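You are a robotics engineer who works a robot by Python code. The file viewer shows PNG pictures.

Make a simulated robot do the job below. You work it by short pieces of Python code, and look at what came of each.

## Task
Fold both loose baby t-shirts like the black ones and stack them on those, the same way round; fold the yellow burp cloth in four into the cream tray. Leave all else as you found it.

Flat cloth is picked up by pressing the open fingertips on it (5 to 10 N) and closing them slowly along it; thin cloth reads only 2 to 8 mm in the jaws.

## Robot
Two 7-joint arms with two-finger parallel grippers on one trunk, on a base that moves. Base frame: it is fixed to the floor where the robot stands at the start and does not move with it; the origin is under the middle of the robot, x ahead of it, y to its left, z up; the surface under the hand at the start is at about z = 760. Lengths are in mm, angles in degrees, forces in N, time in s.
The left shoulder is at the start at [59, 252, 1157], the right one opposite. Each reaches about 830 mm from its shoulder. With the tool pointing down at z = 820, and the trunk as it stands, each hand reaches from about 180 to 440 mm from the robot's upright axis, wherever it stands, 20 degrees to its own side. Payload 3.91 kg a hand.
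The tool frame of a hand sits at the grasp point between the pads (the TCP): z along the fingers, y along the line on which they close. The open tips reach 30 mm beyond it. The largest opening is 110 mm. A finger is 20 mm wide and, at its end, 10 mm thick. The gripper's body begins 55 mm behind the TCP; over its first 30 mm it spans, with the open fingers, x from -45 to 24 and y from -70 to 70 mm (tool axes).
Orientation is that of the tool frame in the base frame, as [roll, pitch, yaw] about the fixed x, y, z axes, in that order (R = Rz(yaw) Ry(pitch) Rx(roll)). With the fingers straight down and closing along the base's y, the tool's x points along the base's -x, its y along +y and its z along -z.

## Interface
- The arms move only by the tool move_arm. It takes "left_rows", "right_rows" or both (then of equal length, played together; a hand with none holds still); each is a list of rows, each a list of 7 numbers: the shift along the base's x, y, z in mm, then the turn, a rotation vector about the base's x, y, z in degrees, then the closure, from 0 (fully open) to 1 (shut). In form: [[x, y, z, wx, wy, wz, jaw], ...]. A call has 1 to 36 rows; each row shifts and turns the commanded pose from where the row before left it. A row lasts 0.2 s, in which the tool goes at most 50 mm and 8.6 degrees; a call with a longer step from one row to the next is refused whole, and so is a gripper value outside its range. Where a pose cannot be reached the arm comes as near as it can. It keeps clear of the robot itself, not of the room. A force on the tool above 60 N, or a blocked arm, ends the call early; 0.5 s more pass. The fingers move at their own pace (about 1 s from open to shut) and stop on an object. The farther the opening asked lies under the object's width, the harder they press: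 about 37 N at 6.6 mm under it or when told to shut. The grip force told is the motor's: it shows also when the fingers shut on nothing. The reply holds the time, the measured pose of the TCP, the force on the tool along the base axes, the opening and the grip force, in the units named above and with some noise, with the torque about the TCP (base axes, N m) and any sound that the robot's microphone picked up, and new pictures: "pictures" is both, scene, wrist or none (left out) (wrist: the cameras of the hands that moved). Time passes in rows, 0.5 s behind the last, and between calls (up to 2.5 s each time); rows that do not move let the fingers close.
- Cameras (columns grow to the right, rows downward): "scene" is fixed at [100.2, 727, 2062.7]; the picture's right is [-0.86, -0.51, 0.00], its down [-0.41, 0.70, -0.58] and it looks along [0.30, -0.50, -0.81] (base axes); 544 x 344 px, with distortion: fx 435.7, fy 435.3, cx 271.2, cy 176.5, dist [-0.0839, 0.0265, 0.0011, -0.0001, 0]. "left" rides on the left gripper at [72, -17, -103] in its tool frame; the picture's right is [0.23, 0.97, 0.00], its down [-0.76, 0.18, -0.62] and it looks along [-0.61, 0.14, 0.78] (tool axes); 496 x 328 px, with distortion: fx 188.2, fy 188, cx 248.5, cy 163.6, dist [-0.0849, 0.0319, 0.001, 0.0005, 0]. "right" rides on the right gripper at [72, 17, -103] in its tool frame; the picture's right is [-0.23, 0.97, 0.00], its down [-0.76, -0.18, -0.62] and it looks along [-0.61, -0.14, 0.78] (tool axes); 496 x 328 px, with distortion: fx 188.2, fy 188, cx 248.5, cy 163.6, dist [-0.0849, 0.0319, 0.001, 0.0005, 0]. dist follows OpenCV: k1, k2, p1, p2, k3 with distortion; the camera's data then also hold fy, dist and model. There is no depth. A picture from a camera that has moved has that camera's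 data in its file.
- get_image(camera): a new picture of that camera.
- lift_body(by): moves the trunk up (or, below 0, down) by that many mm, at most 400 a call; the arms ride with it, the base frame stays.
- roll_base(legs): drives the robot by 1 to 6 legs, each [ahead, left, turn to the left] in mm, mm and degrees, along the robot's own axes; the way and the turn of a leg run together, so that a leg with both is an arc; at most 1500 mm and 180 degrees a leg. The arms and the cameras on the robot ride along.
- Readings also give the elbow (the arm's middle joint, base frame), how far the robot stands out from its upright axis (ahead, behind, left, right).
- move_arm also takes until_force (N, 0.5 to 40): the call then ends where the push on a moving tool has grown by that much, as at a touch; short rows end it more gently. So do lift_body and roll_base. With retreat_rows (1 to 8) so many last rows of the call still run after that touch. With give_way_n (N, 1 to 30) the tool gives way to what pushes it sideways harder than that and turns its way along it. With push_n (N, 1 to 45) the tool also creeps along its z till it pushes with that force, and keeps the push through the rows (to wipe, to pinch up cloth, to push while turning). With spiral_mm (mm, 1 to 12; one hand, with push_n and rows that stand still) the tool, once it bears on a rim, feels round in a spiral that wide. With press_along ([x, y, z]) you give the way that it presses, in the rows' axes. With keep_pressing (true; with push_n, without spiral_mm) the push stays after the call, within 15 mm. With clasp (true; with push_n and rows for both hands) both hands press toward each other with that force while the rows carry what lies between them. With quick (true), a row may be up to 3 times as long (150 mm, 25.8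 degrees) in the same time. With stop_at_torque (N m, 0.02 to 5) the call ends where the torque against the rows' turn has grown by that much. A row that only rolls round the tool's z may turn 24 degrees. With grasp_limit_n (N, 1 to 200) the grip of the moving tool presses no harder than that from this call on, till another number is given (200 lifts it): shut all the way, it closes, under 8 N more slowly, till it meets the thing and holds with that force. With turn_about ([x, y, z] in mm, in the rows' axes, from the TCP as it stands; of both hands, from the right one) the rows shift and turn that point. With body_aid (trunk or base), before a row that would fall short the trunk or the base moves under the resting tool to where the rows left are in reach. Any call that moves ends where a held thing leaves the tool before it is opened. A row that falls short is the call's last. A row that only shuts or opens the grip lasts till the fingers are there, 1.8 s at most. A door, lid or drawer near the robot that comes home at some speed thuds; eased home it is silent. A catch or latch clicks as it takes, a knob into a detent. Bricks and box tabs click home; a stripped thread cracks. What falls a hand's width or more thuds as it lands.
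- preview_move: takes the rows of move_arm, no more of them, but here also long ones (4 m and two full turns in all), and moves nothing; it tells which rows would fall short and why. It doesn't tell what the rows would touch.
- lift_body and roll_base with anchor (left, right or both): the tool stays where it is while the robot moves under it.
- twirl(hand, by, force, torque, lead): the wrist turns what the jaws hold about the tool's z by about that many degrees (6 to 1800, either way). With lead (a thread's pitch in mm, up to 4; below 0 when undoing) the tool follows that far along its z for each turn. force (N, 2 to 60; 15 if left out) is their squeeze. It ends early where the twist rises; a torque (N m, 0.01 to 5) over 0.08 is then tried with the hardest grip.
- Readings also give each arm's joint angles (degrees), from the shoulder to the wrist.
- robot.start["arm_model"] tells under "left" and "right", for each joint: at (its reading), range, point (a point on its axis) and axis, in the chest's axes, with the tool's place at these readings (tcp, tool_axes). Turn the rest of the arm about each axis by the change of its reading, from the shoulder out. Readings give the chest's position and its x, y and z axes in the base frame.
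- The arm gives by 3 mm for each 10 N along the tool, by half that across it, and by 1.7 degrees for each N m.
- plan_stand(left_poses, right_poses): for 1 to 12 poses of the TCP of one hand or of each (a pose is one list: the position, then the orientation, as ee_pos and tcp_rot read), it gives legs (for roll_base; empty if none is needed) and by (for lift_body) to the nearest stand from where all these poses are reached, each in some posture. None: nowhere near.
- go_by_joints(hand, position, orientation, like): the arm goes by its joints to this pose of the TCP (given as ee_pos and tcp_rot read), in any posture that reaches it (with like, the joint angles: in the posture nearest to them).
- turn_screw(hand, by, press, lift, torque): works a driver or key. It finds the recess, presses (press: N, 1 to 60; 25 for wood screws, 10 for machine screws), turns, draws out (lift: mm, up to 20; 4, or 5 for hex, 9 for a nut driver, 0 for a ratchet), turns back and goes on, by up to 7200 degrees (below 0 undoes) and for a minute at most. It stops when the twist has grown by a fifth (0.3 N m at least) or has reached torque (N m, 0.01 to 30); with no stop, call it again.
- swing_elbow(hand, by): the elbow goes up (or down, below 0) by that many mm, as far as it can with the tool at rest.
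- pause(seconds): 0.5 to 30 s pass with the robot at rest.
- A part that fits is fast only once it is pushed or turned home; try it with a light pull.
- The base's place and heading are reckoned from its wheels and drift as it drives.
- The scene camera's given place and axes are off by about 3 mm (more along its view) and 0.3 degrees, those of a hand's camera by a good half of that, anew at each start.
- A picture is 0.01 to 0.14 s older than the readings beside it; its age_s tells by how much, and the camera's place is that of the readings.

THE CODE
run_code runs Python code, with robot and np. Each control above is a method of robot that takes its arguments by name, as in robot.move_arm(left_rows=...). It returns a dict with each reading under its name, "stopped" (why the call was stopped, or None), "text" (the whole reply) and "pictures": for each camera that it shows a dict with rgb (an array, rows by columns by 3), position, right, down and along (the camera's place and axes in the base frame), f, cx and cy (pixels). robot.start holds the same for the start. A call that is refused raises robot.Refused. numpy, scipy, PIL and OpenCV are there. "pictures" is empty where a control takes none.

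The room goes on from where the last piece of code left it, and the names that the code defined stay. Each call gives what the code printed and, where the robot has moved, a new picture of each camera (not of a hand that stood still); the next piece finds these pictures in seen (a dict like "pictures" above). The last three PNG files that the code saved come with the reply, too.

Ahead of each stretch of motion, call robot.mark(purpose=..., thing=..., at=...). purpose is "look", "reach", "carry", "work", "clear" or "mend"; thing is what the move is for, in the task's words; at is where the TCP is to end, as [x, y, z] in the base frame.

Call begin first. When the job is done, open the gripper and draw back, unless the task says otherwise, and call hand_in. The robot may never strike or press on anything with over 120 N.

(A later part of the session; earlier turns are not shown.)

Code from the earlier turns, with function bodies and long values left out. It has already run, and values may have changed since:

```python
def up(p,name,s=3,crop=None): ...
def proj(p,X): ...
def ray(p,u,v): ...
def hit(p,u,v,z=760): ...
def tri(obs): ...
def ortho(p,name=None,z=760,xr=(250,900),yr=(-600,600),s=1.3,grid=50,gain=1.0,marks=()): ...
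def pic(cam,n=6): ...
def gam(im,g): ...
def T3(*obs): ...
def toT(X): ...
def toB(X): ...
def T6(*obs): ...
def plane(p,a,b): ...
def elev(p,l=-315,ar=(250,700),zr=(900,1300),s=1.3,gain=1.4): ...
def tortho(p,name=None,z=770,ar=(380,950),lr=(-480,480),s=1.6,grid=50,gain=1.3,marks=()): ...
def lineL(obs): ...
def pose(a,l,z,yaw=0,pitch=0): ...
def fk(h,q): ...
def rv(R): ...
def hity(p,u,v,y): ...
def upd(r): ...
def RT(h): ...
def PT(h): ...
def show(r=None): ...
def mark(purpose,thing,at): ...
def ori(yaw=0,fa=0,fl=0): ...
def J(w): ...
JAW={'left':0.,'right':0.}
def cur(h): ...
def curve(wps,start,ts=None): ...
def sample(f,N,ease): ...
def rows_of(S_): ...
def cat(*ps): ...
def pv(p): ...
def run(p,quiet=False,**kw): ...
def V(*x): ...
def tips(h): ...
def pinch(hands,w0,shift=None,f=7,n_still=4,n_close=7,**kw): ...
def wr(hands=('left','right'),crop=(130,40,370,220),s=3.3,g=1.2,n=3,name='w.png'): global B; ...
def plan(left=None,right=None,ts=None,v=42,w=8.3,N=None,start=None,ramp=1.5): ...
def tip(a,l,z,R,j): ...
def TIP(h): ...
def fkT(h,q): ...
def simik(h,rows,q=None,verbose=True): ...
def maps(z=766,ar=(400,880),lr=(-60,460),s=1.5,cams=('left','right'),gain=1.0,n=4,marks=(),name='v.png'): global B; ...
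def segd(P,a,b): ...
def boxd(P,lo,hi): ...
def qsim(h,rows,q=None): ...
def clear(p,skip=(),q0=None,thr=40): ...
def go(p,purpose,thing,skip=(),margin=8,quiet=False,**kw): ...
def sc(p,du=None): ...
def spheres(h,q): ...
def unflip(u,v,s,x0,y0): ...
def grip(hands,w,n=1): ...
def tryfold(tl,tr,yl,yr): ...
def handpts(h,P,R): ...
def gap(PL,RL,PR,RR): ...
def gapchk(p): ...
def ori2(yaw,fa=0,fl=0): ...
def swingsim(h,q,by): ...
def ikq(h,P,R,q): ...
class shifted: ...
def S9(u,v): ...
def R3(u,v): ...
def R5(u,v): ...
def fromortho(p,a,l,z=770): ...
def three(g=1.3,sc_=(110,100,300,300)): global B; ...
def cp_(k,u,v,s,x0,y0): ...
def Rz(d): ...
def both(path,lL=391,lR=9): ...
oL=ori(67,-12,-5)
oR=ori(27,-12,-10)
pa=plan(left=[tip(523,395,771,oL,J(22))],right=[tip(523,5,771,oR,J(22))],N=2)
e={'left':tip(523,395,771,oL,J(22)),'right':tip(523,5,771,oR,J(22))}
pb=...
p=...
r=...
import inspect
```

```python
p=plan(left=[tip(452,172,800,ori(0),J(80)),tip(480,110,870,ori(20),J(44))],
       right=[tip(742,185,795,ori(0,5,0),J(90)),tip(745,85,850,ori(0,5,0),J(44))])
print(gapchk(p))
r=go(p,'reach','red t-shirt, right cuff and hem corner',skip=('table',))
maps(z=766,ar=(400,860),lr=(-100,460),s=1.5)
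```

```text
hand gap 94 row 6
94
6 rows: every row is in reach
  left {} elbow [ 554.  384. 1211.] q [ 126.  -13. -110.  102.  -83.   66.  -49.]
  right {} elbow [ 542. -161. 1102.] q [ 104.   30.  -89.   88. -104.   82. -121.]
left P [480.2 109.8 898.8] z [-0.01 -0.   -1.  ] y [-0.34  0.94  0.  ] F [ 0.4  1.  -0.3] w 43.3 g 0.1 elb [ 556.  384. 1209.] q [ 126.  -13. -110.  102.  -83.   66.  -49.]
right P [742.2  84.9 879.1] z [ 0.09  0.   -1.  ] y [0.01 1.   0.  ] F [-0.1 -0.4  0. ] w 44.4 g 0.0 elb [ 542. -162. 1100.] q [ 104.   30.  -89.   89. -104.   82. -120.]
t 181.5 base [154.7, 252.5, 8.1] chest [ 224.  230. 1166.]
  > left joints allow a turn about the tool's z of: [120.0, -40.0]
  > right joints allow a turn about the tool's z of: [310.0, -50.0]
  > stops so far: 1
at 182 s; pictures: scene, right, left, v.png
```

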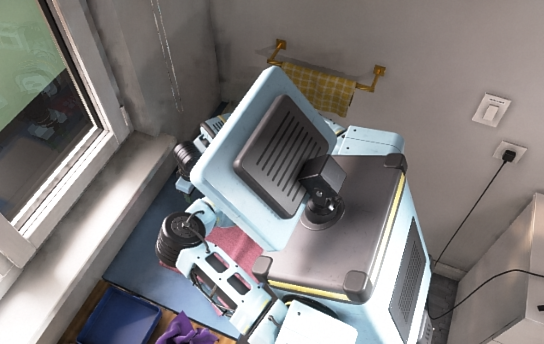

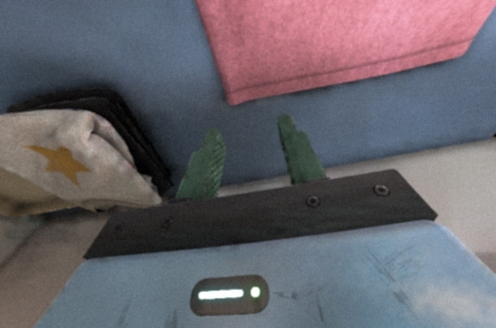

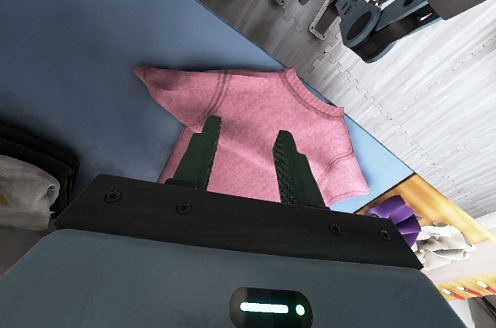

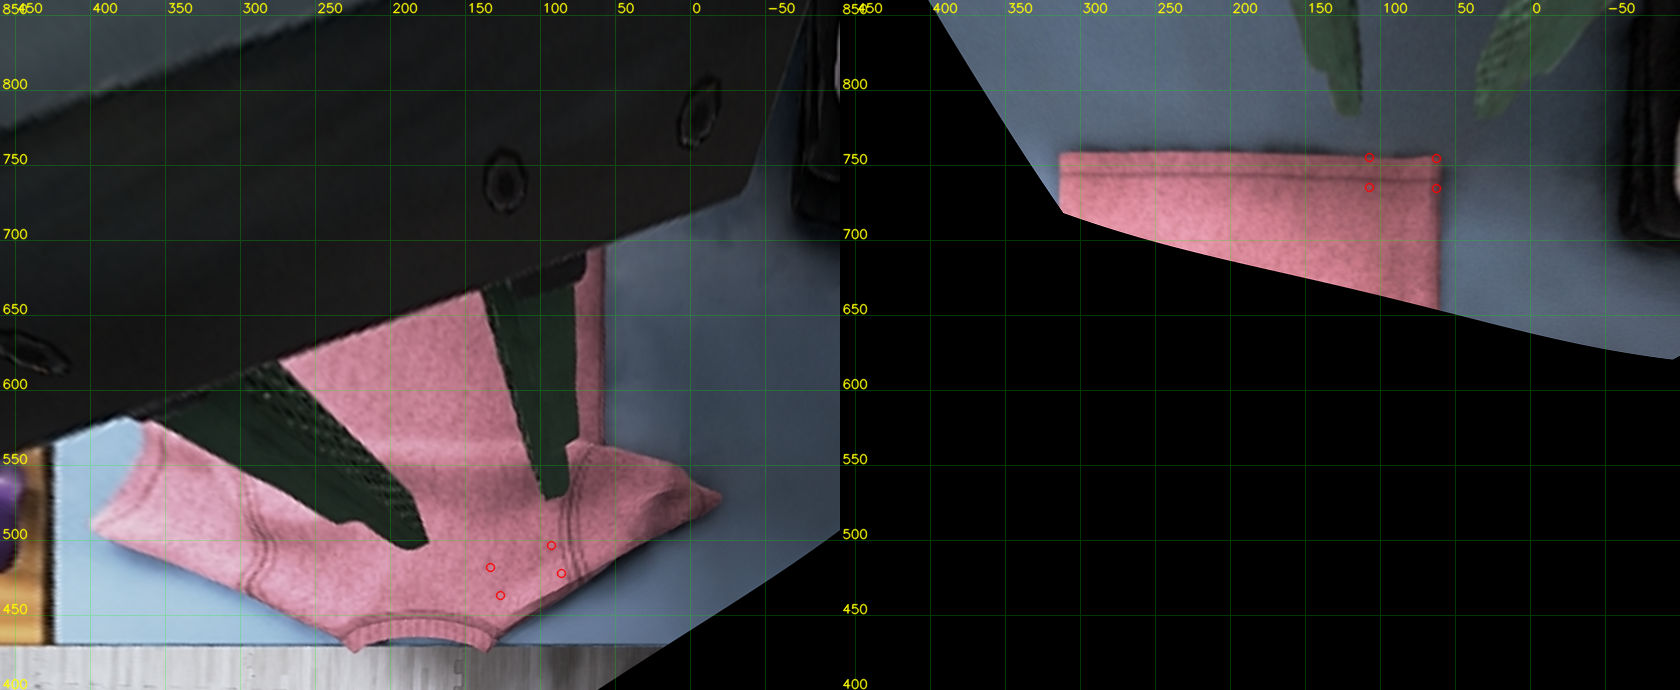

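```python
pl=pic('left',8)
up(pl,'a.png',s=7,crop=(120,50,260,170))
up(pl,'b.png',s=6,crop=(240,60,400,220))
```

```text
at 182 s; pictures: a.png, b.png
```

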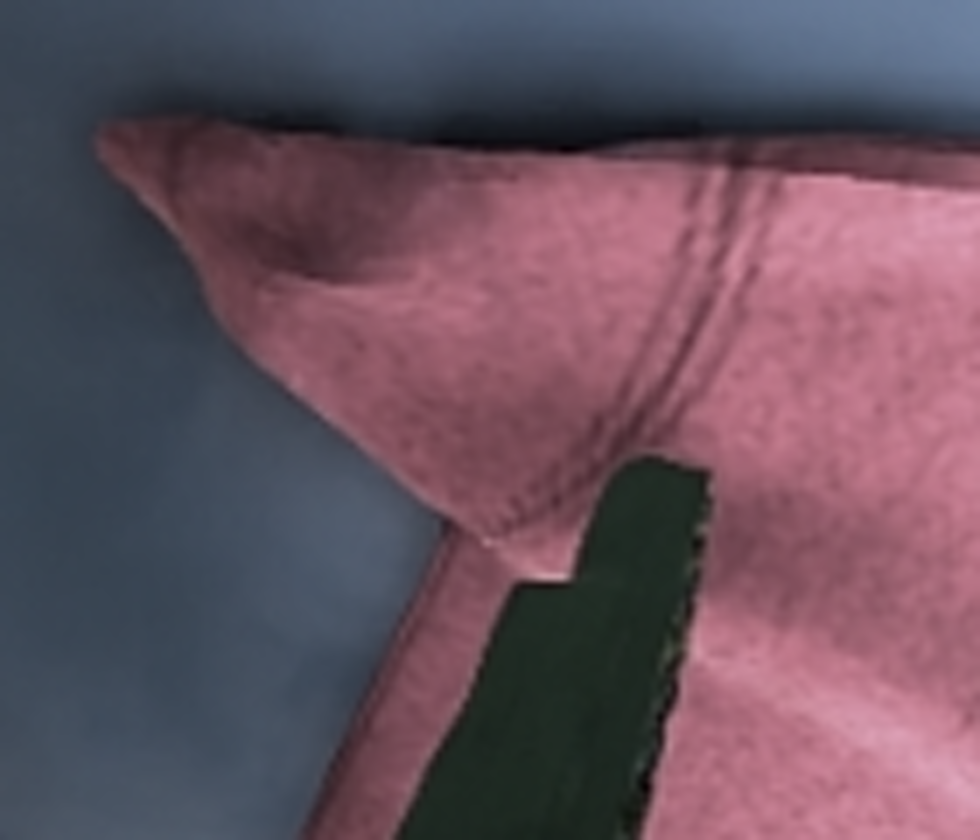

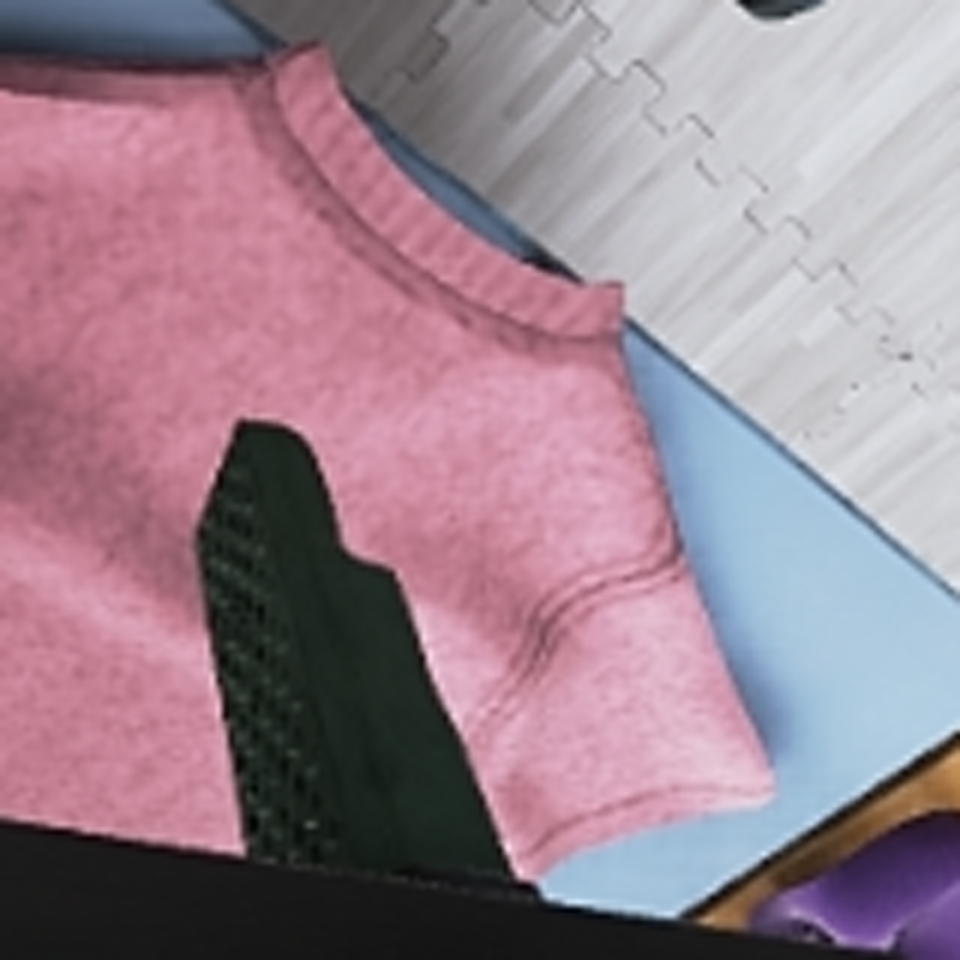

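```python
RL=ori(10,0,5); RR=ori(0,0,7)
p=plan(left=[tip(520,5,810,RL,J(42)),tip(527,-8,773,RL,J(42))],
       right=[tip(739,72,805,RR,J(42)),tip(738,72,772,RR,J(42))])
print(gapchk(p))
r=go(p,'reach','red t-shirt, right cuff and hem corner',skip=('table',))
wr()
```

```text
hand gap 79 row 6
79
6 rows: left hand would fall short: row 3, 4, 5 (row 3: the arm would meet the robot's body; short by 25.0 mm and 2.0 degrees; no clear posture reaches the last pose from here; it does with the base 0.0 mm ahead and -100.0 to the left; it does with the tool turned by [-29.0, -9.0, 0.0] degrees about the base axes; with body_aid the robot looks for a place from which the rows are in reach)
  left {} elbow [ 481.  257. 1104.] q [ 106.  -38. -119.   49.  -80.   73.  -83.]
  right {} elbow [ 527. -170. 1059.] q [  95.   32.  -89.   81. -101.   73. -130.]
NOT RUN
at 182 s; pictures: scene, w.png
```

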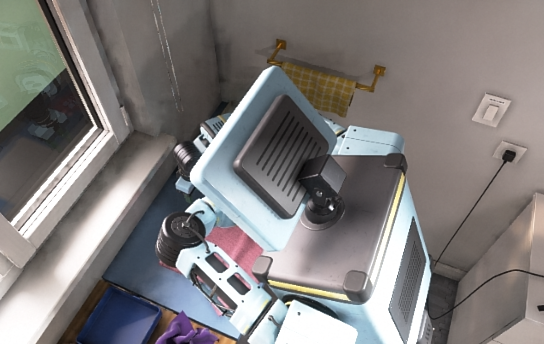

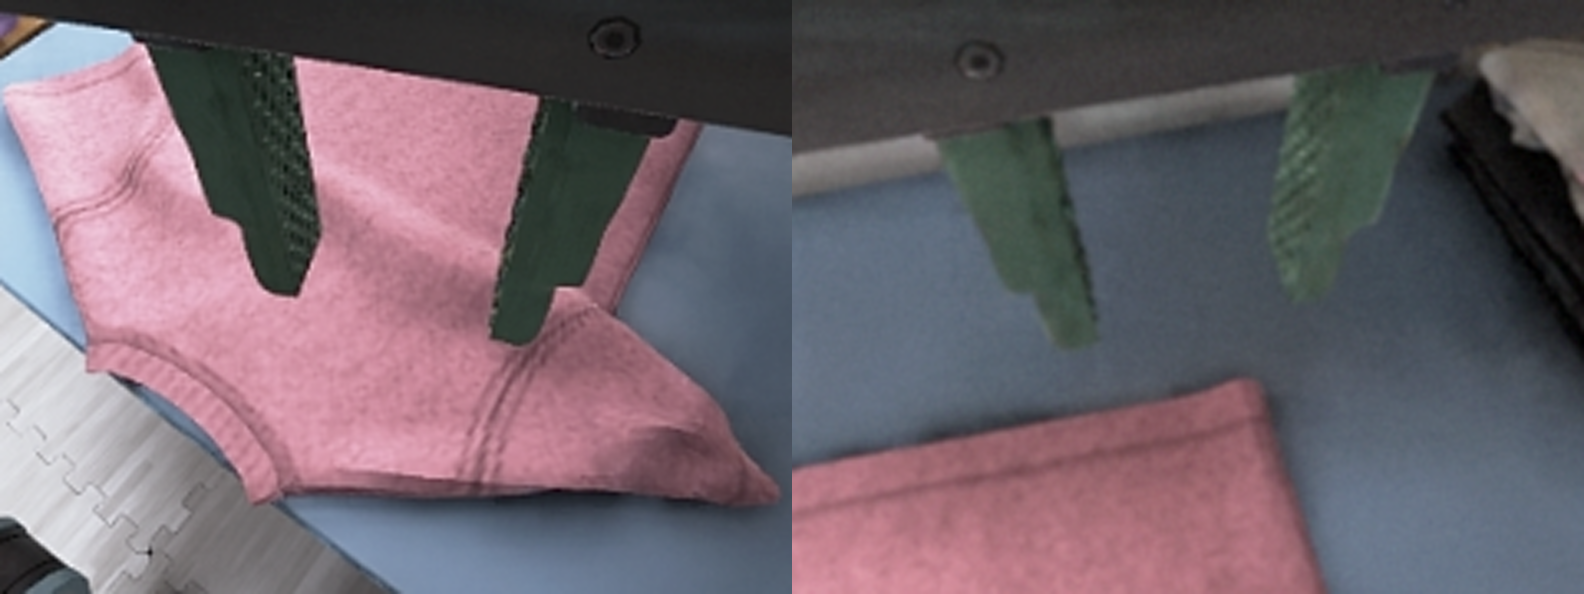

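```python
for yaw,fl in [(90,-15),(90,-25),(100,-20),(-80,-20),(10,-12),(60,-15)]:
    RL=ori(yaw,0,fl)
    p=plan(left=[tip(522,25,815,RL,J(50)),tip(526,2,765,RL,J(50))],
       right=[tip(739,72,805,RR,J(42)),tip(738,72,772,RR,J(42))])
    print('---',yaw,fl); gapchk(p); pv(p)
```

```text
--- 90 -15
  hand gap 42 row 7
12 rows: every row is in reach
--- 90 -25
  hand gap 40 row 7
12 rows: every row is in reach
--- 100 -20
  hand gap 42 row 7
13 rows: every row is in reach
--- -80 -20
  hand gap 45 row 12
15 rows: every row is in reach
--- 10 -12
  hand gap 72 row 4
6 rows: every row is in reach
--- 60 -15
  hand gap 42 row 6
8 rows: every row is in reach
at 182 s; pictures: scene
```

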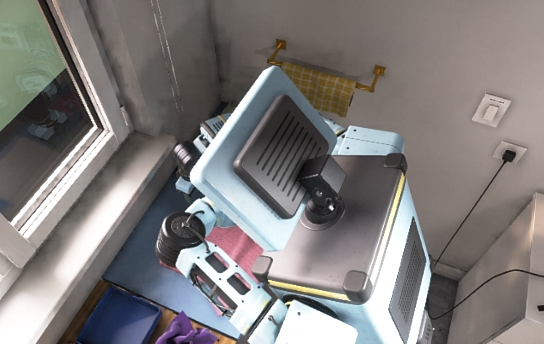

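```python
RL=ori(88,0,-15)
p=plan(left=[tip(520,25,820,RL,J(56)),tip(528,3,772,RL,J(56))],
       right=[tip(741,72,815,RR,J(42)),tip(738,72,771,RR,J(42))])
gapchk(p)
r=go(p,'reach','red t-shirt, right cuff and hem corner',skip=('table',))
if r: maps(z=763,ar=(440,800),lr=(-100,200),s=2.4)
```

```text
hand gap 44 row 11
11 rows: every row is in reach
  left {} elbow [ 538.  336. 1122.] q [ 111.  -22. -118.   77.  -90.   48.    8.]
  right {} elbow [ 527. -170. 1058.] q [  95.   32.  -89.   81. -101.   73. -130.]
left P [528.3  11.6 801.2] z [ 0.   -0.26 -0.97] y [-1.    0.03 -0.01] F [0.3 0.6 0. ] w 56.2 g 0.0 elb [ 517.  368. 1012.] q [  87.  -15.  -94.   77. -118.   72.    1.]
right P [738.   68.8 800.4] z [-0.    0.12 -0.99] y [-0.    0.99  0.12] F [-0.1 -0.5  0.1] w 41.4 g 0.0 elb [ 527. -168. 1058.] q [  95.   32.  -89.   81. -101.   73. -130.]
t 184.9 base [154.7, 252.6, 8.1] chest [ 224.  230. 1166.]
  > left joints allow a turn about the tool's z of: [140.0, -120.0]
  > right joints allow a turn about the tool's z of: [310.0, -40.0]
  > stops so far: 1
at 185 s; pictures: scene, right, left, v.png
```

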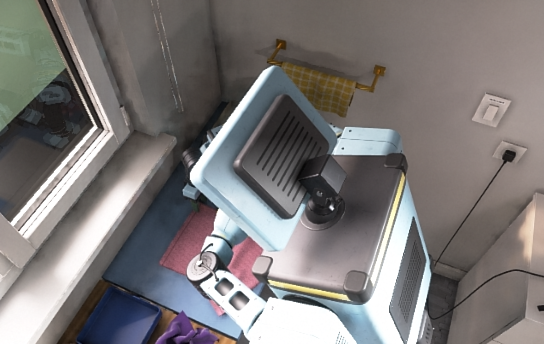

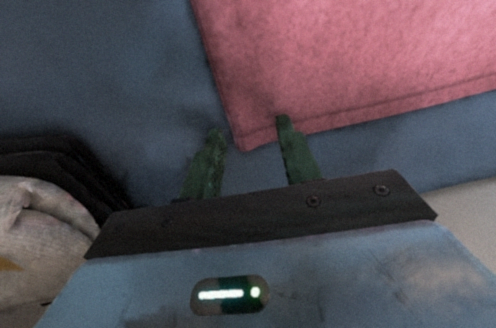

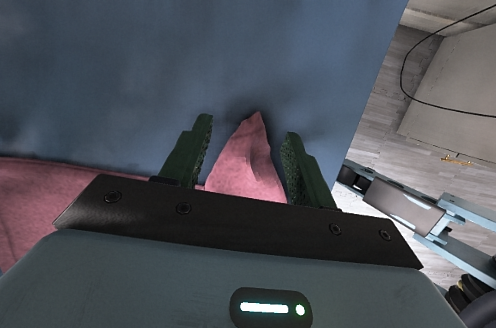

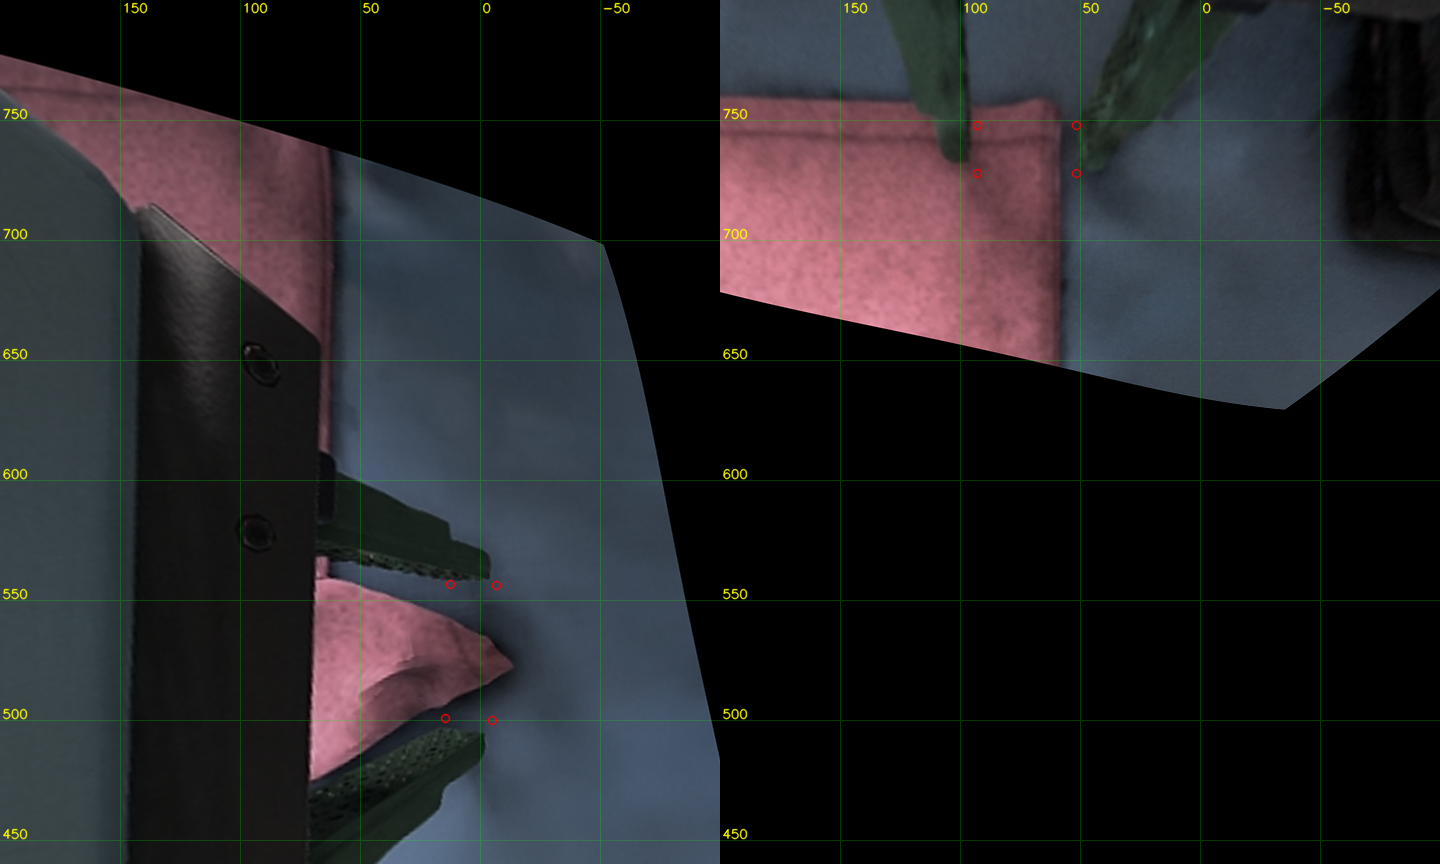

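```python
import dis
dis.dis(pinch)
```

```text
   2            RESUME                   0

   3            BUILD_MAP                0
                STORE_FAST               7 (p)

   4            LOAD_FAST                0 (hands)
                GET_ITER
        L1:     FOR_ITER               220 (to L14)
                STORE_FAST               8 (h)

   5            LOAD_FAST                2 (shift)
                TO_BOOL
                POP_JUMP_IF_FALSE       21 (to L2)
                LOAD_FAST_LOAD_FAST    130 (h, shift)
                CONTAINS_OP              0
                POP_JUMP_IF_FALSE       16 (to L2)
                LOAD_GLOBAL              1 (toB + NULL)
                LOAD_FAST_LOAD_FAST     40 (shift, h)
                BINARY_SUBSCR
                CALL                     1
                LOAD_FAST                5 (n_close)
                BINARY_OP               11 (/)
                JUMP_FORWARD            20 (to L3)
        L2:     LOAD_GLOBAL              2 (np)
                LOAD_ATTR                5 (zeros + NULL|self)
                LOAD_CONST               1 (3)
                CALL                     1
        L3:     STORE_FAST               9 (s)

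   6            LOAD_GLOBAL              7 (isinstance + NULL)
                LOAD_FAST                1 (w0)
                LOAD_GLOBAL              8 (dict)
                CALL                     2
                TO_BOOL
                POP_JUMP_IF_FALSE        4 (to L4)
                LOAD_FAST_LOAD_FAST     24 (w0, h)
                BINARY_SUBSCR
                JUMP_FORWARD             1 (to L5)
        L4:     LOAD_FAST                1 (w0)
        L5:     STORE_FAST              10 (w)

   7            LOAD_GLOBAL             11 (range + NULL)
                LOAD_FAST                4 (n_still)
                CALL                     1
                GET_ITER
                LOAD_FAST_AND_CLEAR     11 (_)
                SWAP                     2
        L6:     BUILD_LIST               0
                SWAP                     2
                GET_ITER
        L7:     FOR_ITER                21 (to L8)
                STORE_FAST              11 (_)
                LOAD_CONST               2 (0)
                LOAD_CONST               2 (0)
                LOAD_CONST               2 (0)
                LOAD_CONST               2 (0)
                LOAD_CONST               2 (0)
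                LOAD_CONST               2 (0)
                LOAD_GLOBAL             13 (J + NULL)
                LOAD_FAST               10 (w)
                CALL                     1
                BUILD_LIST               7
                LIST_APPEND              2
                JUMP_BACKWARD           23 (to L7)
        L8:     END_FOR
                POP_TOP
        L9:     STORE_FAST              12 (rows)
                STORE_FAST              11 (_)

   8            LOAD_FAST               12 (rows)
                LOAD_GLOBAL             11 (range + NULL)
                LOAD_FAST                5 (n_close)
                CALL                     1
                GET_ITER
                LOAD_FAST_AND_CLEAR     13 (i)
                SWAP                     2
       L10:     BUILD_LIST               0
                SWAP                     2
                GET_ITER
       L11:     FOR_ITER                57 (to L12)
                STORE_FAST              13 (i)
                LOAD_GLOBAL             15 (float + NULL)
                LOAD_FAST                9 (s)
                LOAD_CONST               2 (0)
                BINARY_SUBSCR
                CALL                     1
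                LOAD_GLOBAL             15 (float + NULL)
                LOAD_FAST                9 (s)
                LOAD_CONST               3 (1)
                BINARY_SUBSCR
                CALL                     1
                LOAD_CONST               2 (0)
                LOAD_CONST               2 (0)
                LOAD_CONST               2 (0)
                LOAD_CONST               2 (0)
                LOAD_GLOBAL             13 (J + NULL)
                LOAD_FAST               10 (w)
                LOAD_CONST               3 (1)
                LOAD_FAST               13 (i)
                LOAD_CONST               3 (1)
                BINARY_OP                0 (+)
                LOAD_FAST                5 (n_close)
                BINARY_OP               11 (/)
                BINARY_OP               10 (-)
                BINARY_OP                5 (*)
                CALL                     1
                BUILD_LIST               7
                LIST_APPEND              2
                JUMP_BACKWARD           59 (to L11)
       L12:     END_FOR
                POP_TOP
       L13:     SWAP                     2
                STORE_FAST              13 (i)
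                BINARY_OP               13 (+=)
                STORE_FAST              12 (rows)

   9            LOAD_FAST               12 (rows)
                BUILD_LIST               0
                LOAD_CONST               4 ((0, 0, 0, 0, 0, 0, 1.0))
                LIST_EXTEND              1
                BUILD_LIST               1
                BINARY_OP               13 (+=)
                STORE_FAST              12 (rows)

  10            LOAD_FAST_LOAD_FAST    199 (rows, p)
                LOAD_FAST                8 (h)
                LOAD_CONST               5 ('_rows')
                BINARY_OP                0 (+)
                STORE_SUBSCR
                JUMP_BACKWARD          222 (to L1)

   4   L14:     END_FOR
                POP_TOP

  11            LOAD_GLOBAL             17 (run + NULL)
                LOAD_FAST                7 (p)
                BUILD_TUPLE              1
                LOAD_CONST               6 ('push_n')
                LOAD_FAST                3 (f)
                BUILD_MAP                1
                LOAD_FAST                6 (kw)
                DICT_MERGE               1
                CALL_FUNCTION_EX         1
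                RETURN_VALUE

  --   L15:     SWAP                     2
                POP_TOP

   7            SWAP                     2
                STORE_FAST              11 (_)
                RERAISE                  0

  --   L16:     SWAP                     2
                POP_TOP

   8            SWAP                     2
                STORE_FAST              13 (i)
                RERAISE                  0
ExceptionTable:
  L6 to L9 -> L15 [3]
  L10 to L13 -> L16 [4]
at 185 s; pictures: none, as the robot has not moved
```

```python
mark('work','red t-shirt, pinch right cuff and hem corner',V(526,11,790))
r=pinch(['left','right'],{'left':56,'right':42},shift={'left':V(-3,0,0),'right':V(0,11,0)},f=7)
wr()
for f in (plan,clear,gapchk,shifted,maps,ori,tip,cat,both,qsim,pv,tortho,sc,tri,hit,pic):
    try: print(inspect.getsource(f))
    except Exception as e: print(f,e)
```

```text
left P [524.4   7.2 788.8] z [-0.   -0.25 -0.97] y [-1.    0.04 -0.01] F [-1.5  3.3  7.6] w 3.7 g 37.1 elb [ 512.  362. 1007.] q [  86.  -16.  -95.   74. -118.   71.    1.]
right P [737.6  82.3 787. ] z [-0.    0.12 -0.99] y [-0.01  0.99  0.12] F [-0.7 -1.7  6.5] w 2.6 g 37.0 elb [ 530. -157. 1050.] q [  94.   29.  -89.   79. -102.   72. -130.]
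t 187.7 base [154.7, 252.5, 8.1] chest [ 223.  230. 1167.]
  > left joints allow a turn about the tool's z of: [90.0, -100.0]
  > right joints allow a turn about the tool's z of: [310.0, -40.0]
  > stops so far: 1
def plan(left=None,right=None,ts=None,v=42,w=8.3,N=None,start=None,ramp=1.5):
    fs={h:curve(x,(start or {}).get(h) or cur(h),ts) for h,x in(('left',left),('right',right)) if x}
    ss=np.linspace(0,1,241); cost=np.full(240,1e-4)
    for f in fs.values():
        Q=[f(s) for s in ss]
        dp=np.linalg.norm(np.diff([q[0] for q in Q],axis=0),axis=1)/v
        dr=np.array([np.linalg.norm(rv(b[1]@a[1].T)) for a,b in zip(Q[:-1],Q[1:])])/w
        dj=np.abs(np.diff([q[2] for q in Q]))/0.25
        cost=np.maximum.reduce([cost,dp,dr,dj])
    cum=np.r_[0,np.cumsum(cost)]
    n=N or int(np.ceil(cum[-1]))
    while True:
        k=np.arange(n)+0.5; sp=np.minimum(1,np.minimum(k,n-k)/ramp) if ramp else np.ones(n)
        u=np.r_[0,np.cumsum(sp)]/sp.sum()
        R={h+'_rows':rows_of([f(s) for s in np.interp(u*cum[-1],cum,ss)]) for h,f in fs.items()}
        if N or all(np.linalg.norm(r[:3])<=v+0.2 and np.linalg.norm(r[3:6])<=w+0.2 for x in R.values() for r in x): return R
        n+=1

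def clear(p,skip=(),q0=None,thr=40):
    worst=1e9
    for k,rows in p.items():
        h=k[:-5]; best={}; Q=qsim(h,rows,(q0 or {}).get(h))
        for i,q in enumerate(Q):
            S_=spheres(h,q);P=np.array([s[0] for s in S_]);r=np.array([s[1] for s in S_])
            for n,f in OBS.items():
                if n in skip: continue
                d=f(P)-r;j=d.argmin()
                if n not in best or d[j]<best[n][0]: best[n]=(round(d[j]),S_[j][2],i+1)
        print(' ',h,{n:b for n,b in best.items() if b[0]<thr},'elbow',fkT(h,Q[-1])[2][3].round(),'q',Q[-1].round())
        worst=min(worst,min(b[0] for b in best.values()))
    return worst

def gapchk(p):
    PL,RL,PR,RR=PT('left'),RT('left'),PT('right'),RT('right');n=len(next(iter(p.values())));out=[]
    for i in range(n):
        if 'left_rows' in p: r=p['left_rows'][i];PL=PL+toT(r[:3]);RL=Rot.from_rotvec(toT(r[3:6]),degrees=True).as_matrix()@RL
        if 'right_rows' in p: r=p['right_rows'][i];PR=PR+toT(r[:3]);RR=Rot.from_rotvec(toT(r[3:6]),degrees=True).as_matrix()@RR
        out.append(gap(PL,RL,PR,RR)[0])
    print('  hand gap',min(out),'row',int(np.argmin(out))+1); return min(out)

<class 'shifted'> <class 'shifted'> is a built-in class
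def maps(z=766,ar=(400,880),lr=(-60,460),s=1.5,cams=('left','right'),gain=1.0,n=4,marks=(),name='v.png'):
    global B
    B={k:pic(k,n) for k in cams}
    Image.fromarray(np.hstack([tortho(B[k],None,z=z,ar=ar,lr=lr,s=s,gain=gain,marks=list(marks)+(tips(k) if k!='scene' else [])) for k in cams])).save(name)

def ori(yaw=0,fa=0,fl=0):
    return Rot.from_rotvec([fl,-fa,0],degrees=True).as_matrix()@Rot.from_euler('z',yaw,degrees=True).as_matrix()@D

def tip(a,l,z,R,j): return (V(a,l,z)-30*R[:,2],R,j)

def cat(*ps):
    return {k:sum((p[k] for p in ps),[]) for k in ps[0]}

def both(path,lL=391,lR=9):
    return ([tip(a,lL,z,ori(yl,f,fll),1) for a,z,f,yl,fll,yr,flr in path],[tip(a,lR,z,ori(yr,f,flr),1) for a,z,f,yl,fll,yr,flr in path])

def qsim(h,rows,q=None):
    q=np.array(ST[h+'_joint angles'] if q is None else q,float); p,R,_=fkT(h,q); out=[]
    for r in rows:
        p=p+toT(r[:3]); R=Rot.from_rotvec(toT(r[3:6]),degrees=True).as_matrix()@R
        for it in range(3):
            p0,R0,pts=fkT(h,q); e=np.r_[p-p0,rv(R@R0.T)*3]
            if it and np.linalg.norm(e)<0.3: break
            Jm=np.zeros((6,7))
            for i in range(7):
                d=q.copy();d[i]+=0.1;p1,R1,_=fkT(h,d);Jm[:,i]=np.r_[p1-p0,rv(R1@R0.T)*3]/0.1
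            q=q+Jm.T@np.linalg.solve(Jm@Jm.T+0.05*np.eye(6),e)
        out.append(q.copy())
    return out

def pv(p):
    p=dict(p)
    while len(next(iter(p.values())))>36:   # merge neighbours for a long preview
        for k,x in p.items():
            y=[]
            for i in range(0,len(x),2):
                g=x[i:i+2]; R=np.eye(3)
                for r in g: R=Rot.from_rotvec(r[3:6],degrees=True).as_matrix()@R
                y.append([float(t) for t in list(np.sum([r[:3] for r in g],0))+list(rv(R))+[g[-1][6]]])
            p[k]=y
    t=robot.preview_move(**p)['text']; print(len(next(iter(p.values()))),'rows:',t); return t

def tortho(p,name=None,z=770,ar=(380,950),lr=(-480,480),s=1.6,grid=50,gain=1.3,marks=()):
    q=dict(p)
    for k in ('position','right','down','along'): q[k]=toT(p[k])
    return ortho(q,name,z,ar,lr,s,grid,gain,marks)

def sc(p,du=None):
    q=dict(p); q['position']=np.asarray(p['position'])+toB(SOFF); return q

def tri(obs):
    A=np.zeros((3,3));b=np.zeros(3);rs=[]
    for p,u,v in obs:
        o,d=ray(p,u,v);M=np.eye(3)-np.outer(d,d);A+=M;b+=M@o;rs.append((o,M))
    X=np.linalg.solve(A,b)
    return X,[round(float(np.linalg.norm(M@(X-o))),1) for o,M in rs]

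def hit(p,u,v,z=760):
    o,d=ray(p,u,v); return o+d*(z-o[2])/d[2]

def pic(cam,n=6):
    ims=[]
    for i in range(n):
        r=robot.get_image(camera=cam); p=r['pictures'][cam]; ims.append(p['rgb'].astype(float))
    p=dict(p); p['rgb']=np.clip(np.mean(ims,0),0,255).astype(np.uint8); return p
at 188 s; pictures: scene, right, left, w.png
```

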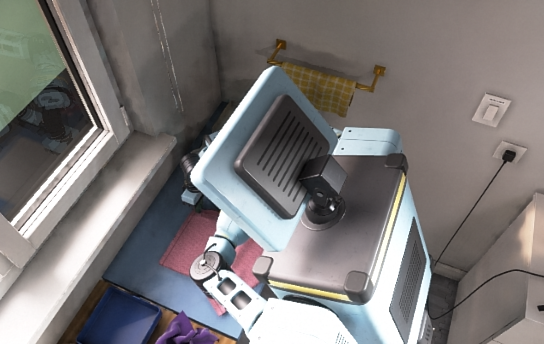

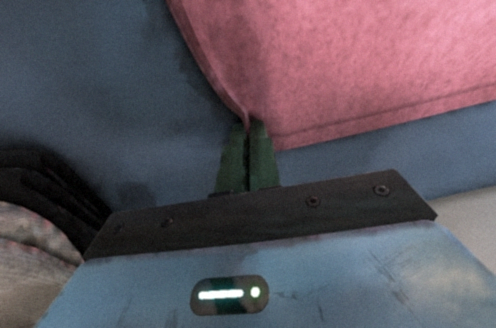

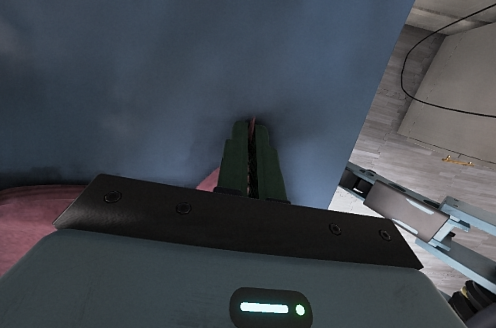

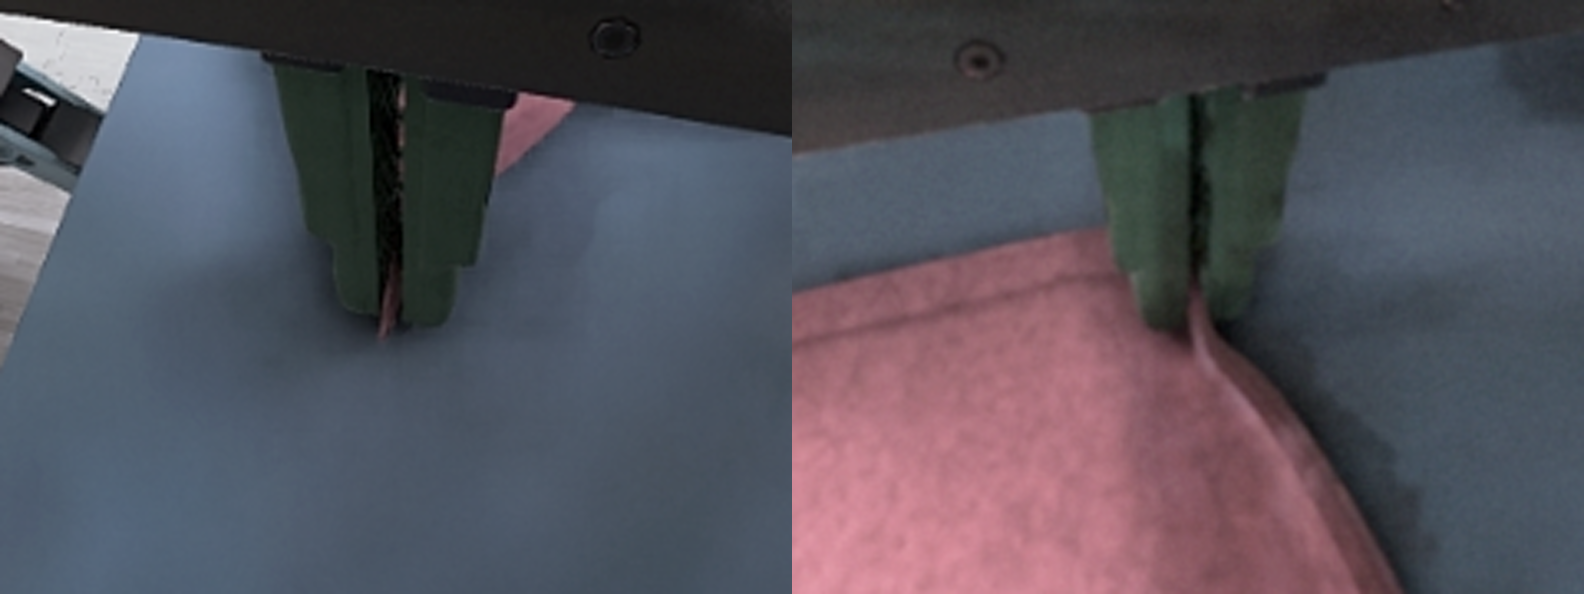

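```python
Lw=[tip(524,14,808,ori(88,0,-15),1),tip(523,55,845,ori(88,0,-17),1),tip(522,112,858,ori(88,0,-20),1),tip(522,168,832,ori(88,0,-24),1),tip(523,200,786,ori(88,0,-26),1)]
Rw=[tip(738,89,775,ori(0,0,2),1),tip(739,99,792,ori(0,0,-7),1),tip(740,114,800,ori(0,0,-16),1),tip(740,131,793,ori(0,0,-24),1),tip(740,141,779,ori(0,0,-28),1)]
p=plan(left=Lw,right=Rw,v=32)
gapchk(p)
r=go(p,'work','red t-shirt, fold right side in',skip=('table',))
if r: maps(z=770,ar=(400,800),lr=(20,360),s=2.2)
```

```text
hand gap 48 row 2
11 rows: every row is in reach
  left {} elbow [504. 604. 996.] q [  83.   26.  -91.  118. -122.   65.   -0.]
  right {} elbow [ 564.   10. 1070.] q [ 100.    0. -102.   56. -110.   96. -120.]
left P [523.2 212.9 810.1] z [ 0.   -0.44 -0.9 ] y [-1.    0.03 -0.02] F [ 0.   0.3 -0.3] w 3.3 g 37.1 elb [504. 605. 993.] q [  83.   26.  -90.  118. -123.   64.   -0.]
right P [740.7 154.3 802.6] z [-0.   -0.47 -0.88] y [ 0.    0.88 -0.47] F [-0.4 -0.6  0.3] w 2.6 g 36.9 elb [ 564.   10. 1068.] q [ 100.   -0. -102.   56. -110.   96. -120.]
t 190.3 base [154.7, 252.5, 8.1] chest [ 224.  230. 1166.]
  > left joints allow a turn about the tool's z of: [250.0, -220.0]
  > right joints allow a turn about the tool's z of: [310.0, -50.0]
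  > stops so far: 1
at 190 s; pictures: scene, right, left, v.png
```

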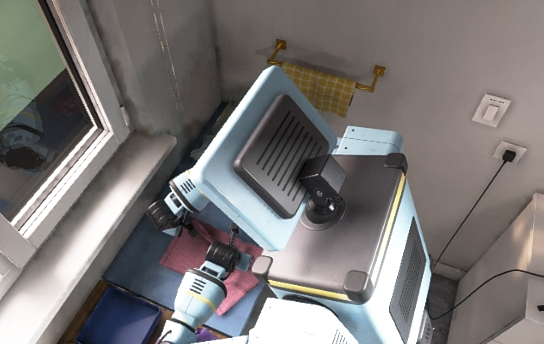

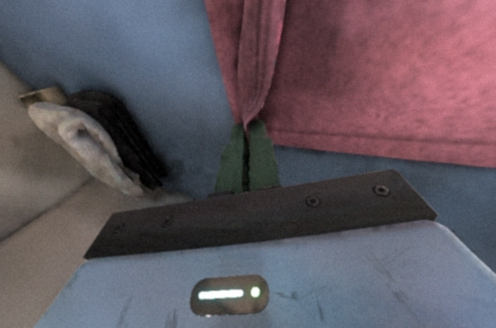

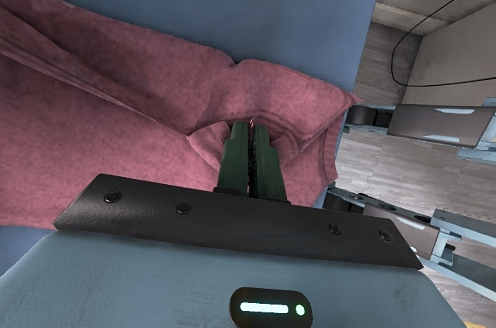

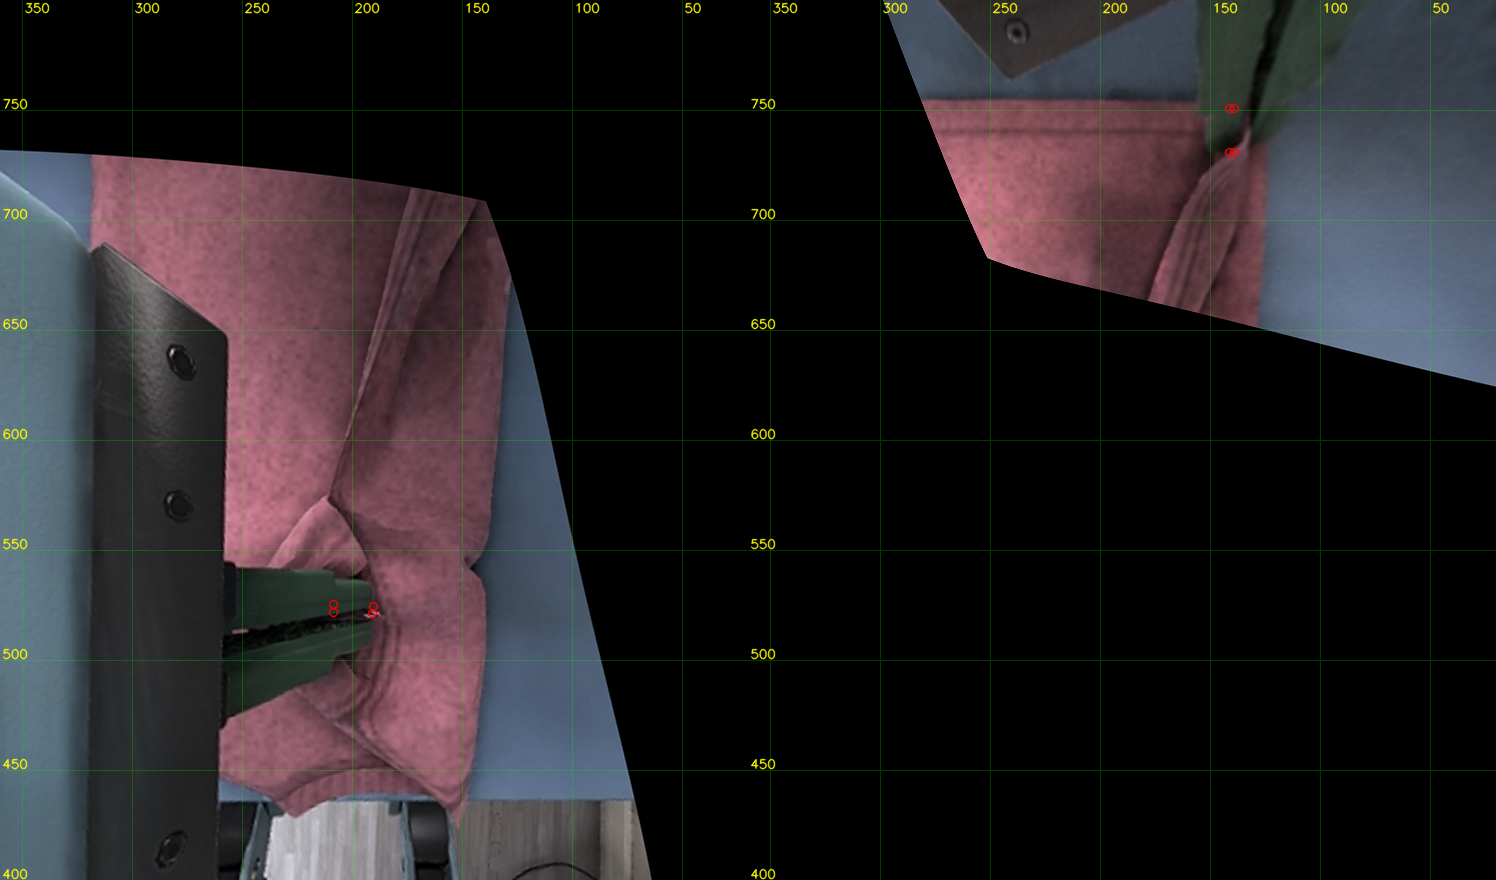

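```python
Lw=[tip(523,178,822,ori(88,0,-26),1),tip(523,128,845,ori(88,0,-24),1),tip(523,82,838,ori(88,0,-22),1)]
Rw=[tip(740,133,788,ori(0,0,-24),1),tip(740,118,793,ori(0,0,-18),1),tip(740,104,787,ori(0,0,-12),1)]
p=plan(left=Lw,right=Rw,v=32)
gapchk(p)
r=go(p,'mend','red t-shirt, fold right side in',skip=('table',))
if r: maps(z=765,ar=(400,800),lr=(20,360),s=2.2)
```

```text
hand gap 46 row 5
6 rows: every row is in reach
  left {} elbow [ 543.  472. 1018.] q [  90.    3.  -88.  104. -118.   75.    7.]
  right {} elbow [ 561.  -90. 1076.] q [ 101.   17.  -96.   74. -107.   87. -120.]
left P [523.   93.  866.1] z [-0.   -0.37 -0.93] y [-1.    0.03 -0.01] F [-0.6  0.6 -0.7] w 3.3 g 37.4 elb [ 544.  471. 1020.] q [  90.    3.  -88.  104. -117.   75.    7.]
right P [739.7 110.  816.1] z [ 0.   -0.21 -0.98] y [ 0.    0.98 -0.21] F [-0.2 -0.3  0.2] w 2.6 g 36.6 elb [ 561.  -91. 1076.] q [ 101.   18.  -96.   74. -107.   87. -120.]
t 191.7 base [154.7, 252.5, 8.1] chest [ 224.  230. 1166.]
  > left joints allow a turn about the tool's z of: [190.0, -190.0]
  > right joints allow a turn about the tool's z of: [320.0, -50.0]
  > stops so far: 1
at 192 s; pictures: scene, right, left, v.png
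```

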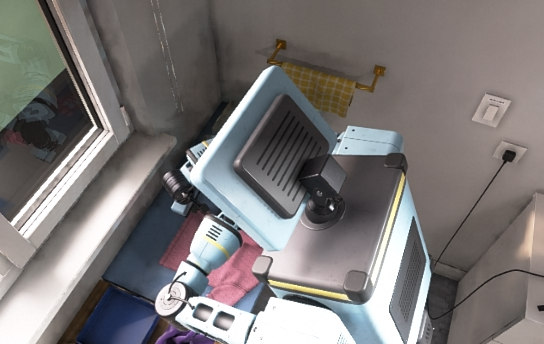

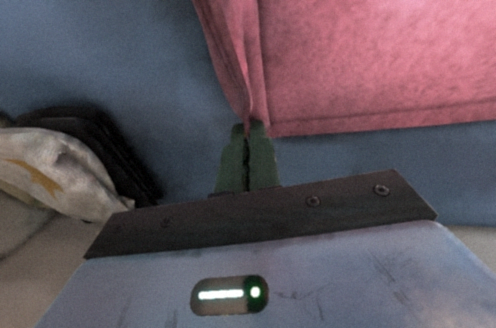

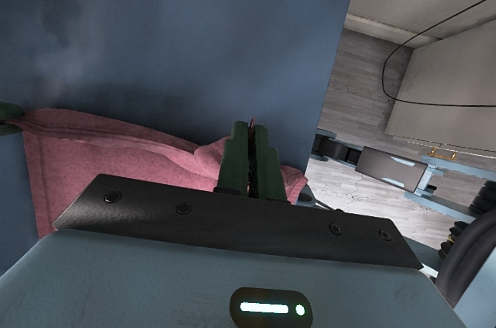

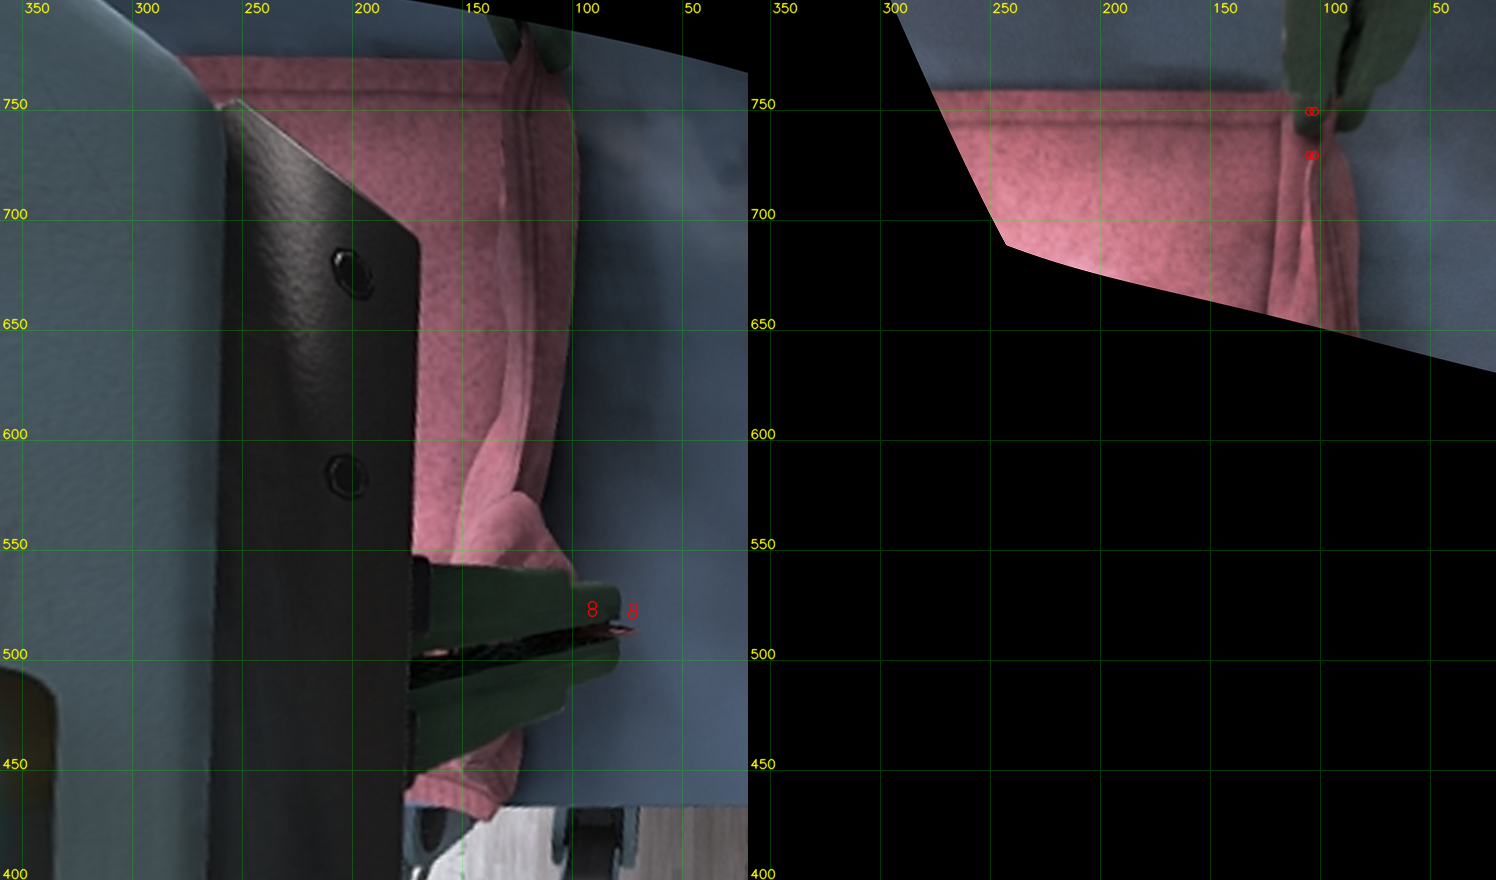

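```python
Lw=[tip(523,112,828,ori(88,0,-24),1),tip(523,140,810,ori(88,0,-26),1),tip(523,155,788,ori(88,0,-26),1)]
Rw=[tip(740,114,788,ori(0,0,-18),1),tip(740,124,785,ori(0,0,-24),1),tip(740,130,778,ori(0,0,-28),1)]
p=plan(left=Lw,right=Rw,v=28)
gapchk(p)
r=go(p,'work','red t-shirt, fold right side in',skip=('table',))
if r: maps(z=768,ar=(400,800),lr=(20,360),s=2.2)
```

```text
hand gap 46 row 1
5 rows: every row is in reach
  left {} elbow [519. 560. 992.] q [  84.   18.  -91.  113. -123.   66.    2.]
  right {} elbow [ 566.   -2. 1070.] q [ 101.    2. -102.   59. -110.   96. -119.]
left P [523.6 168.1 814.5] z [ 0.   -0.44 -0.9 ] y [-1.    0.03 -0.02] F [-0.2  0.3 -0.2] w 3.3 g 37.0 elb [518. 560. 990.] q [  84.   18.  -90.  113. -123.   66.    2.]
right P [740.4 144.  805. ] z [-0.   -0.47 -0.88] y [ 0.    0.88 -0.47] F [-0.1 -0.7  0.1] w 2.6 g 37.3 elb [ 5.660e+02 -1.000e+00  1.071e+03] q [ 101.    2. -102.   58. -109.   96. -119.]
t 193.6 base [154.7, 252.5, 8.1] chest [ 224.  230. 1166.]
  > left joints allow a turn about the tool's z of: [260.0, -210.0]
  > right joints allow a turn about the tool's z of: [310.0, -50.0]
  > stops so far: 1
at 194 s; pictures: scene, right, left, v.png
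```

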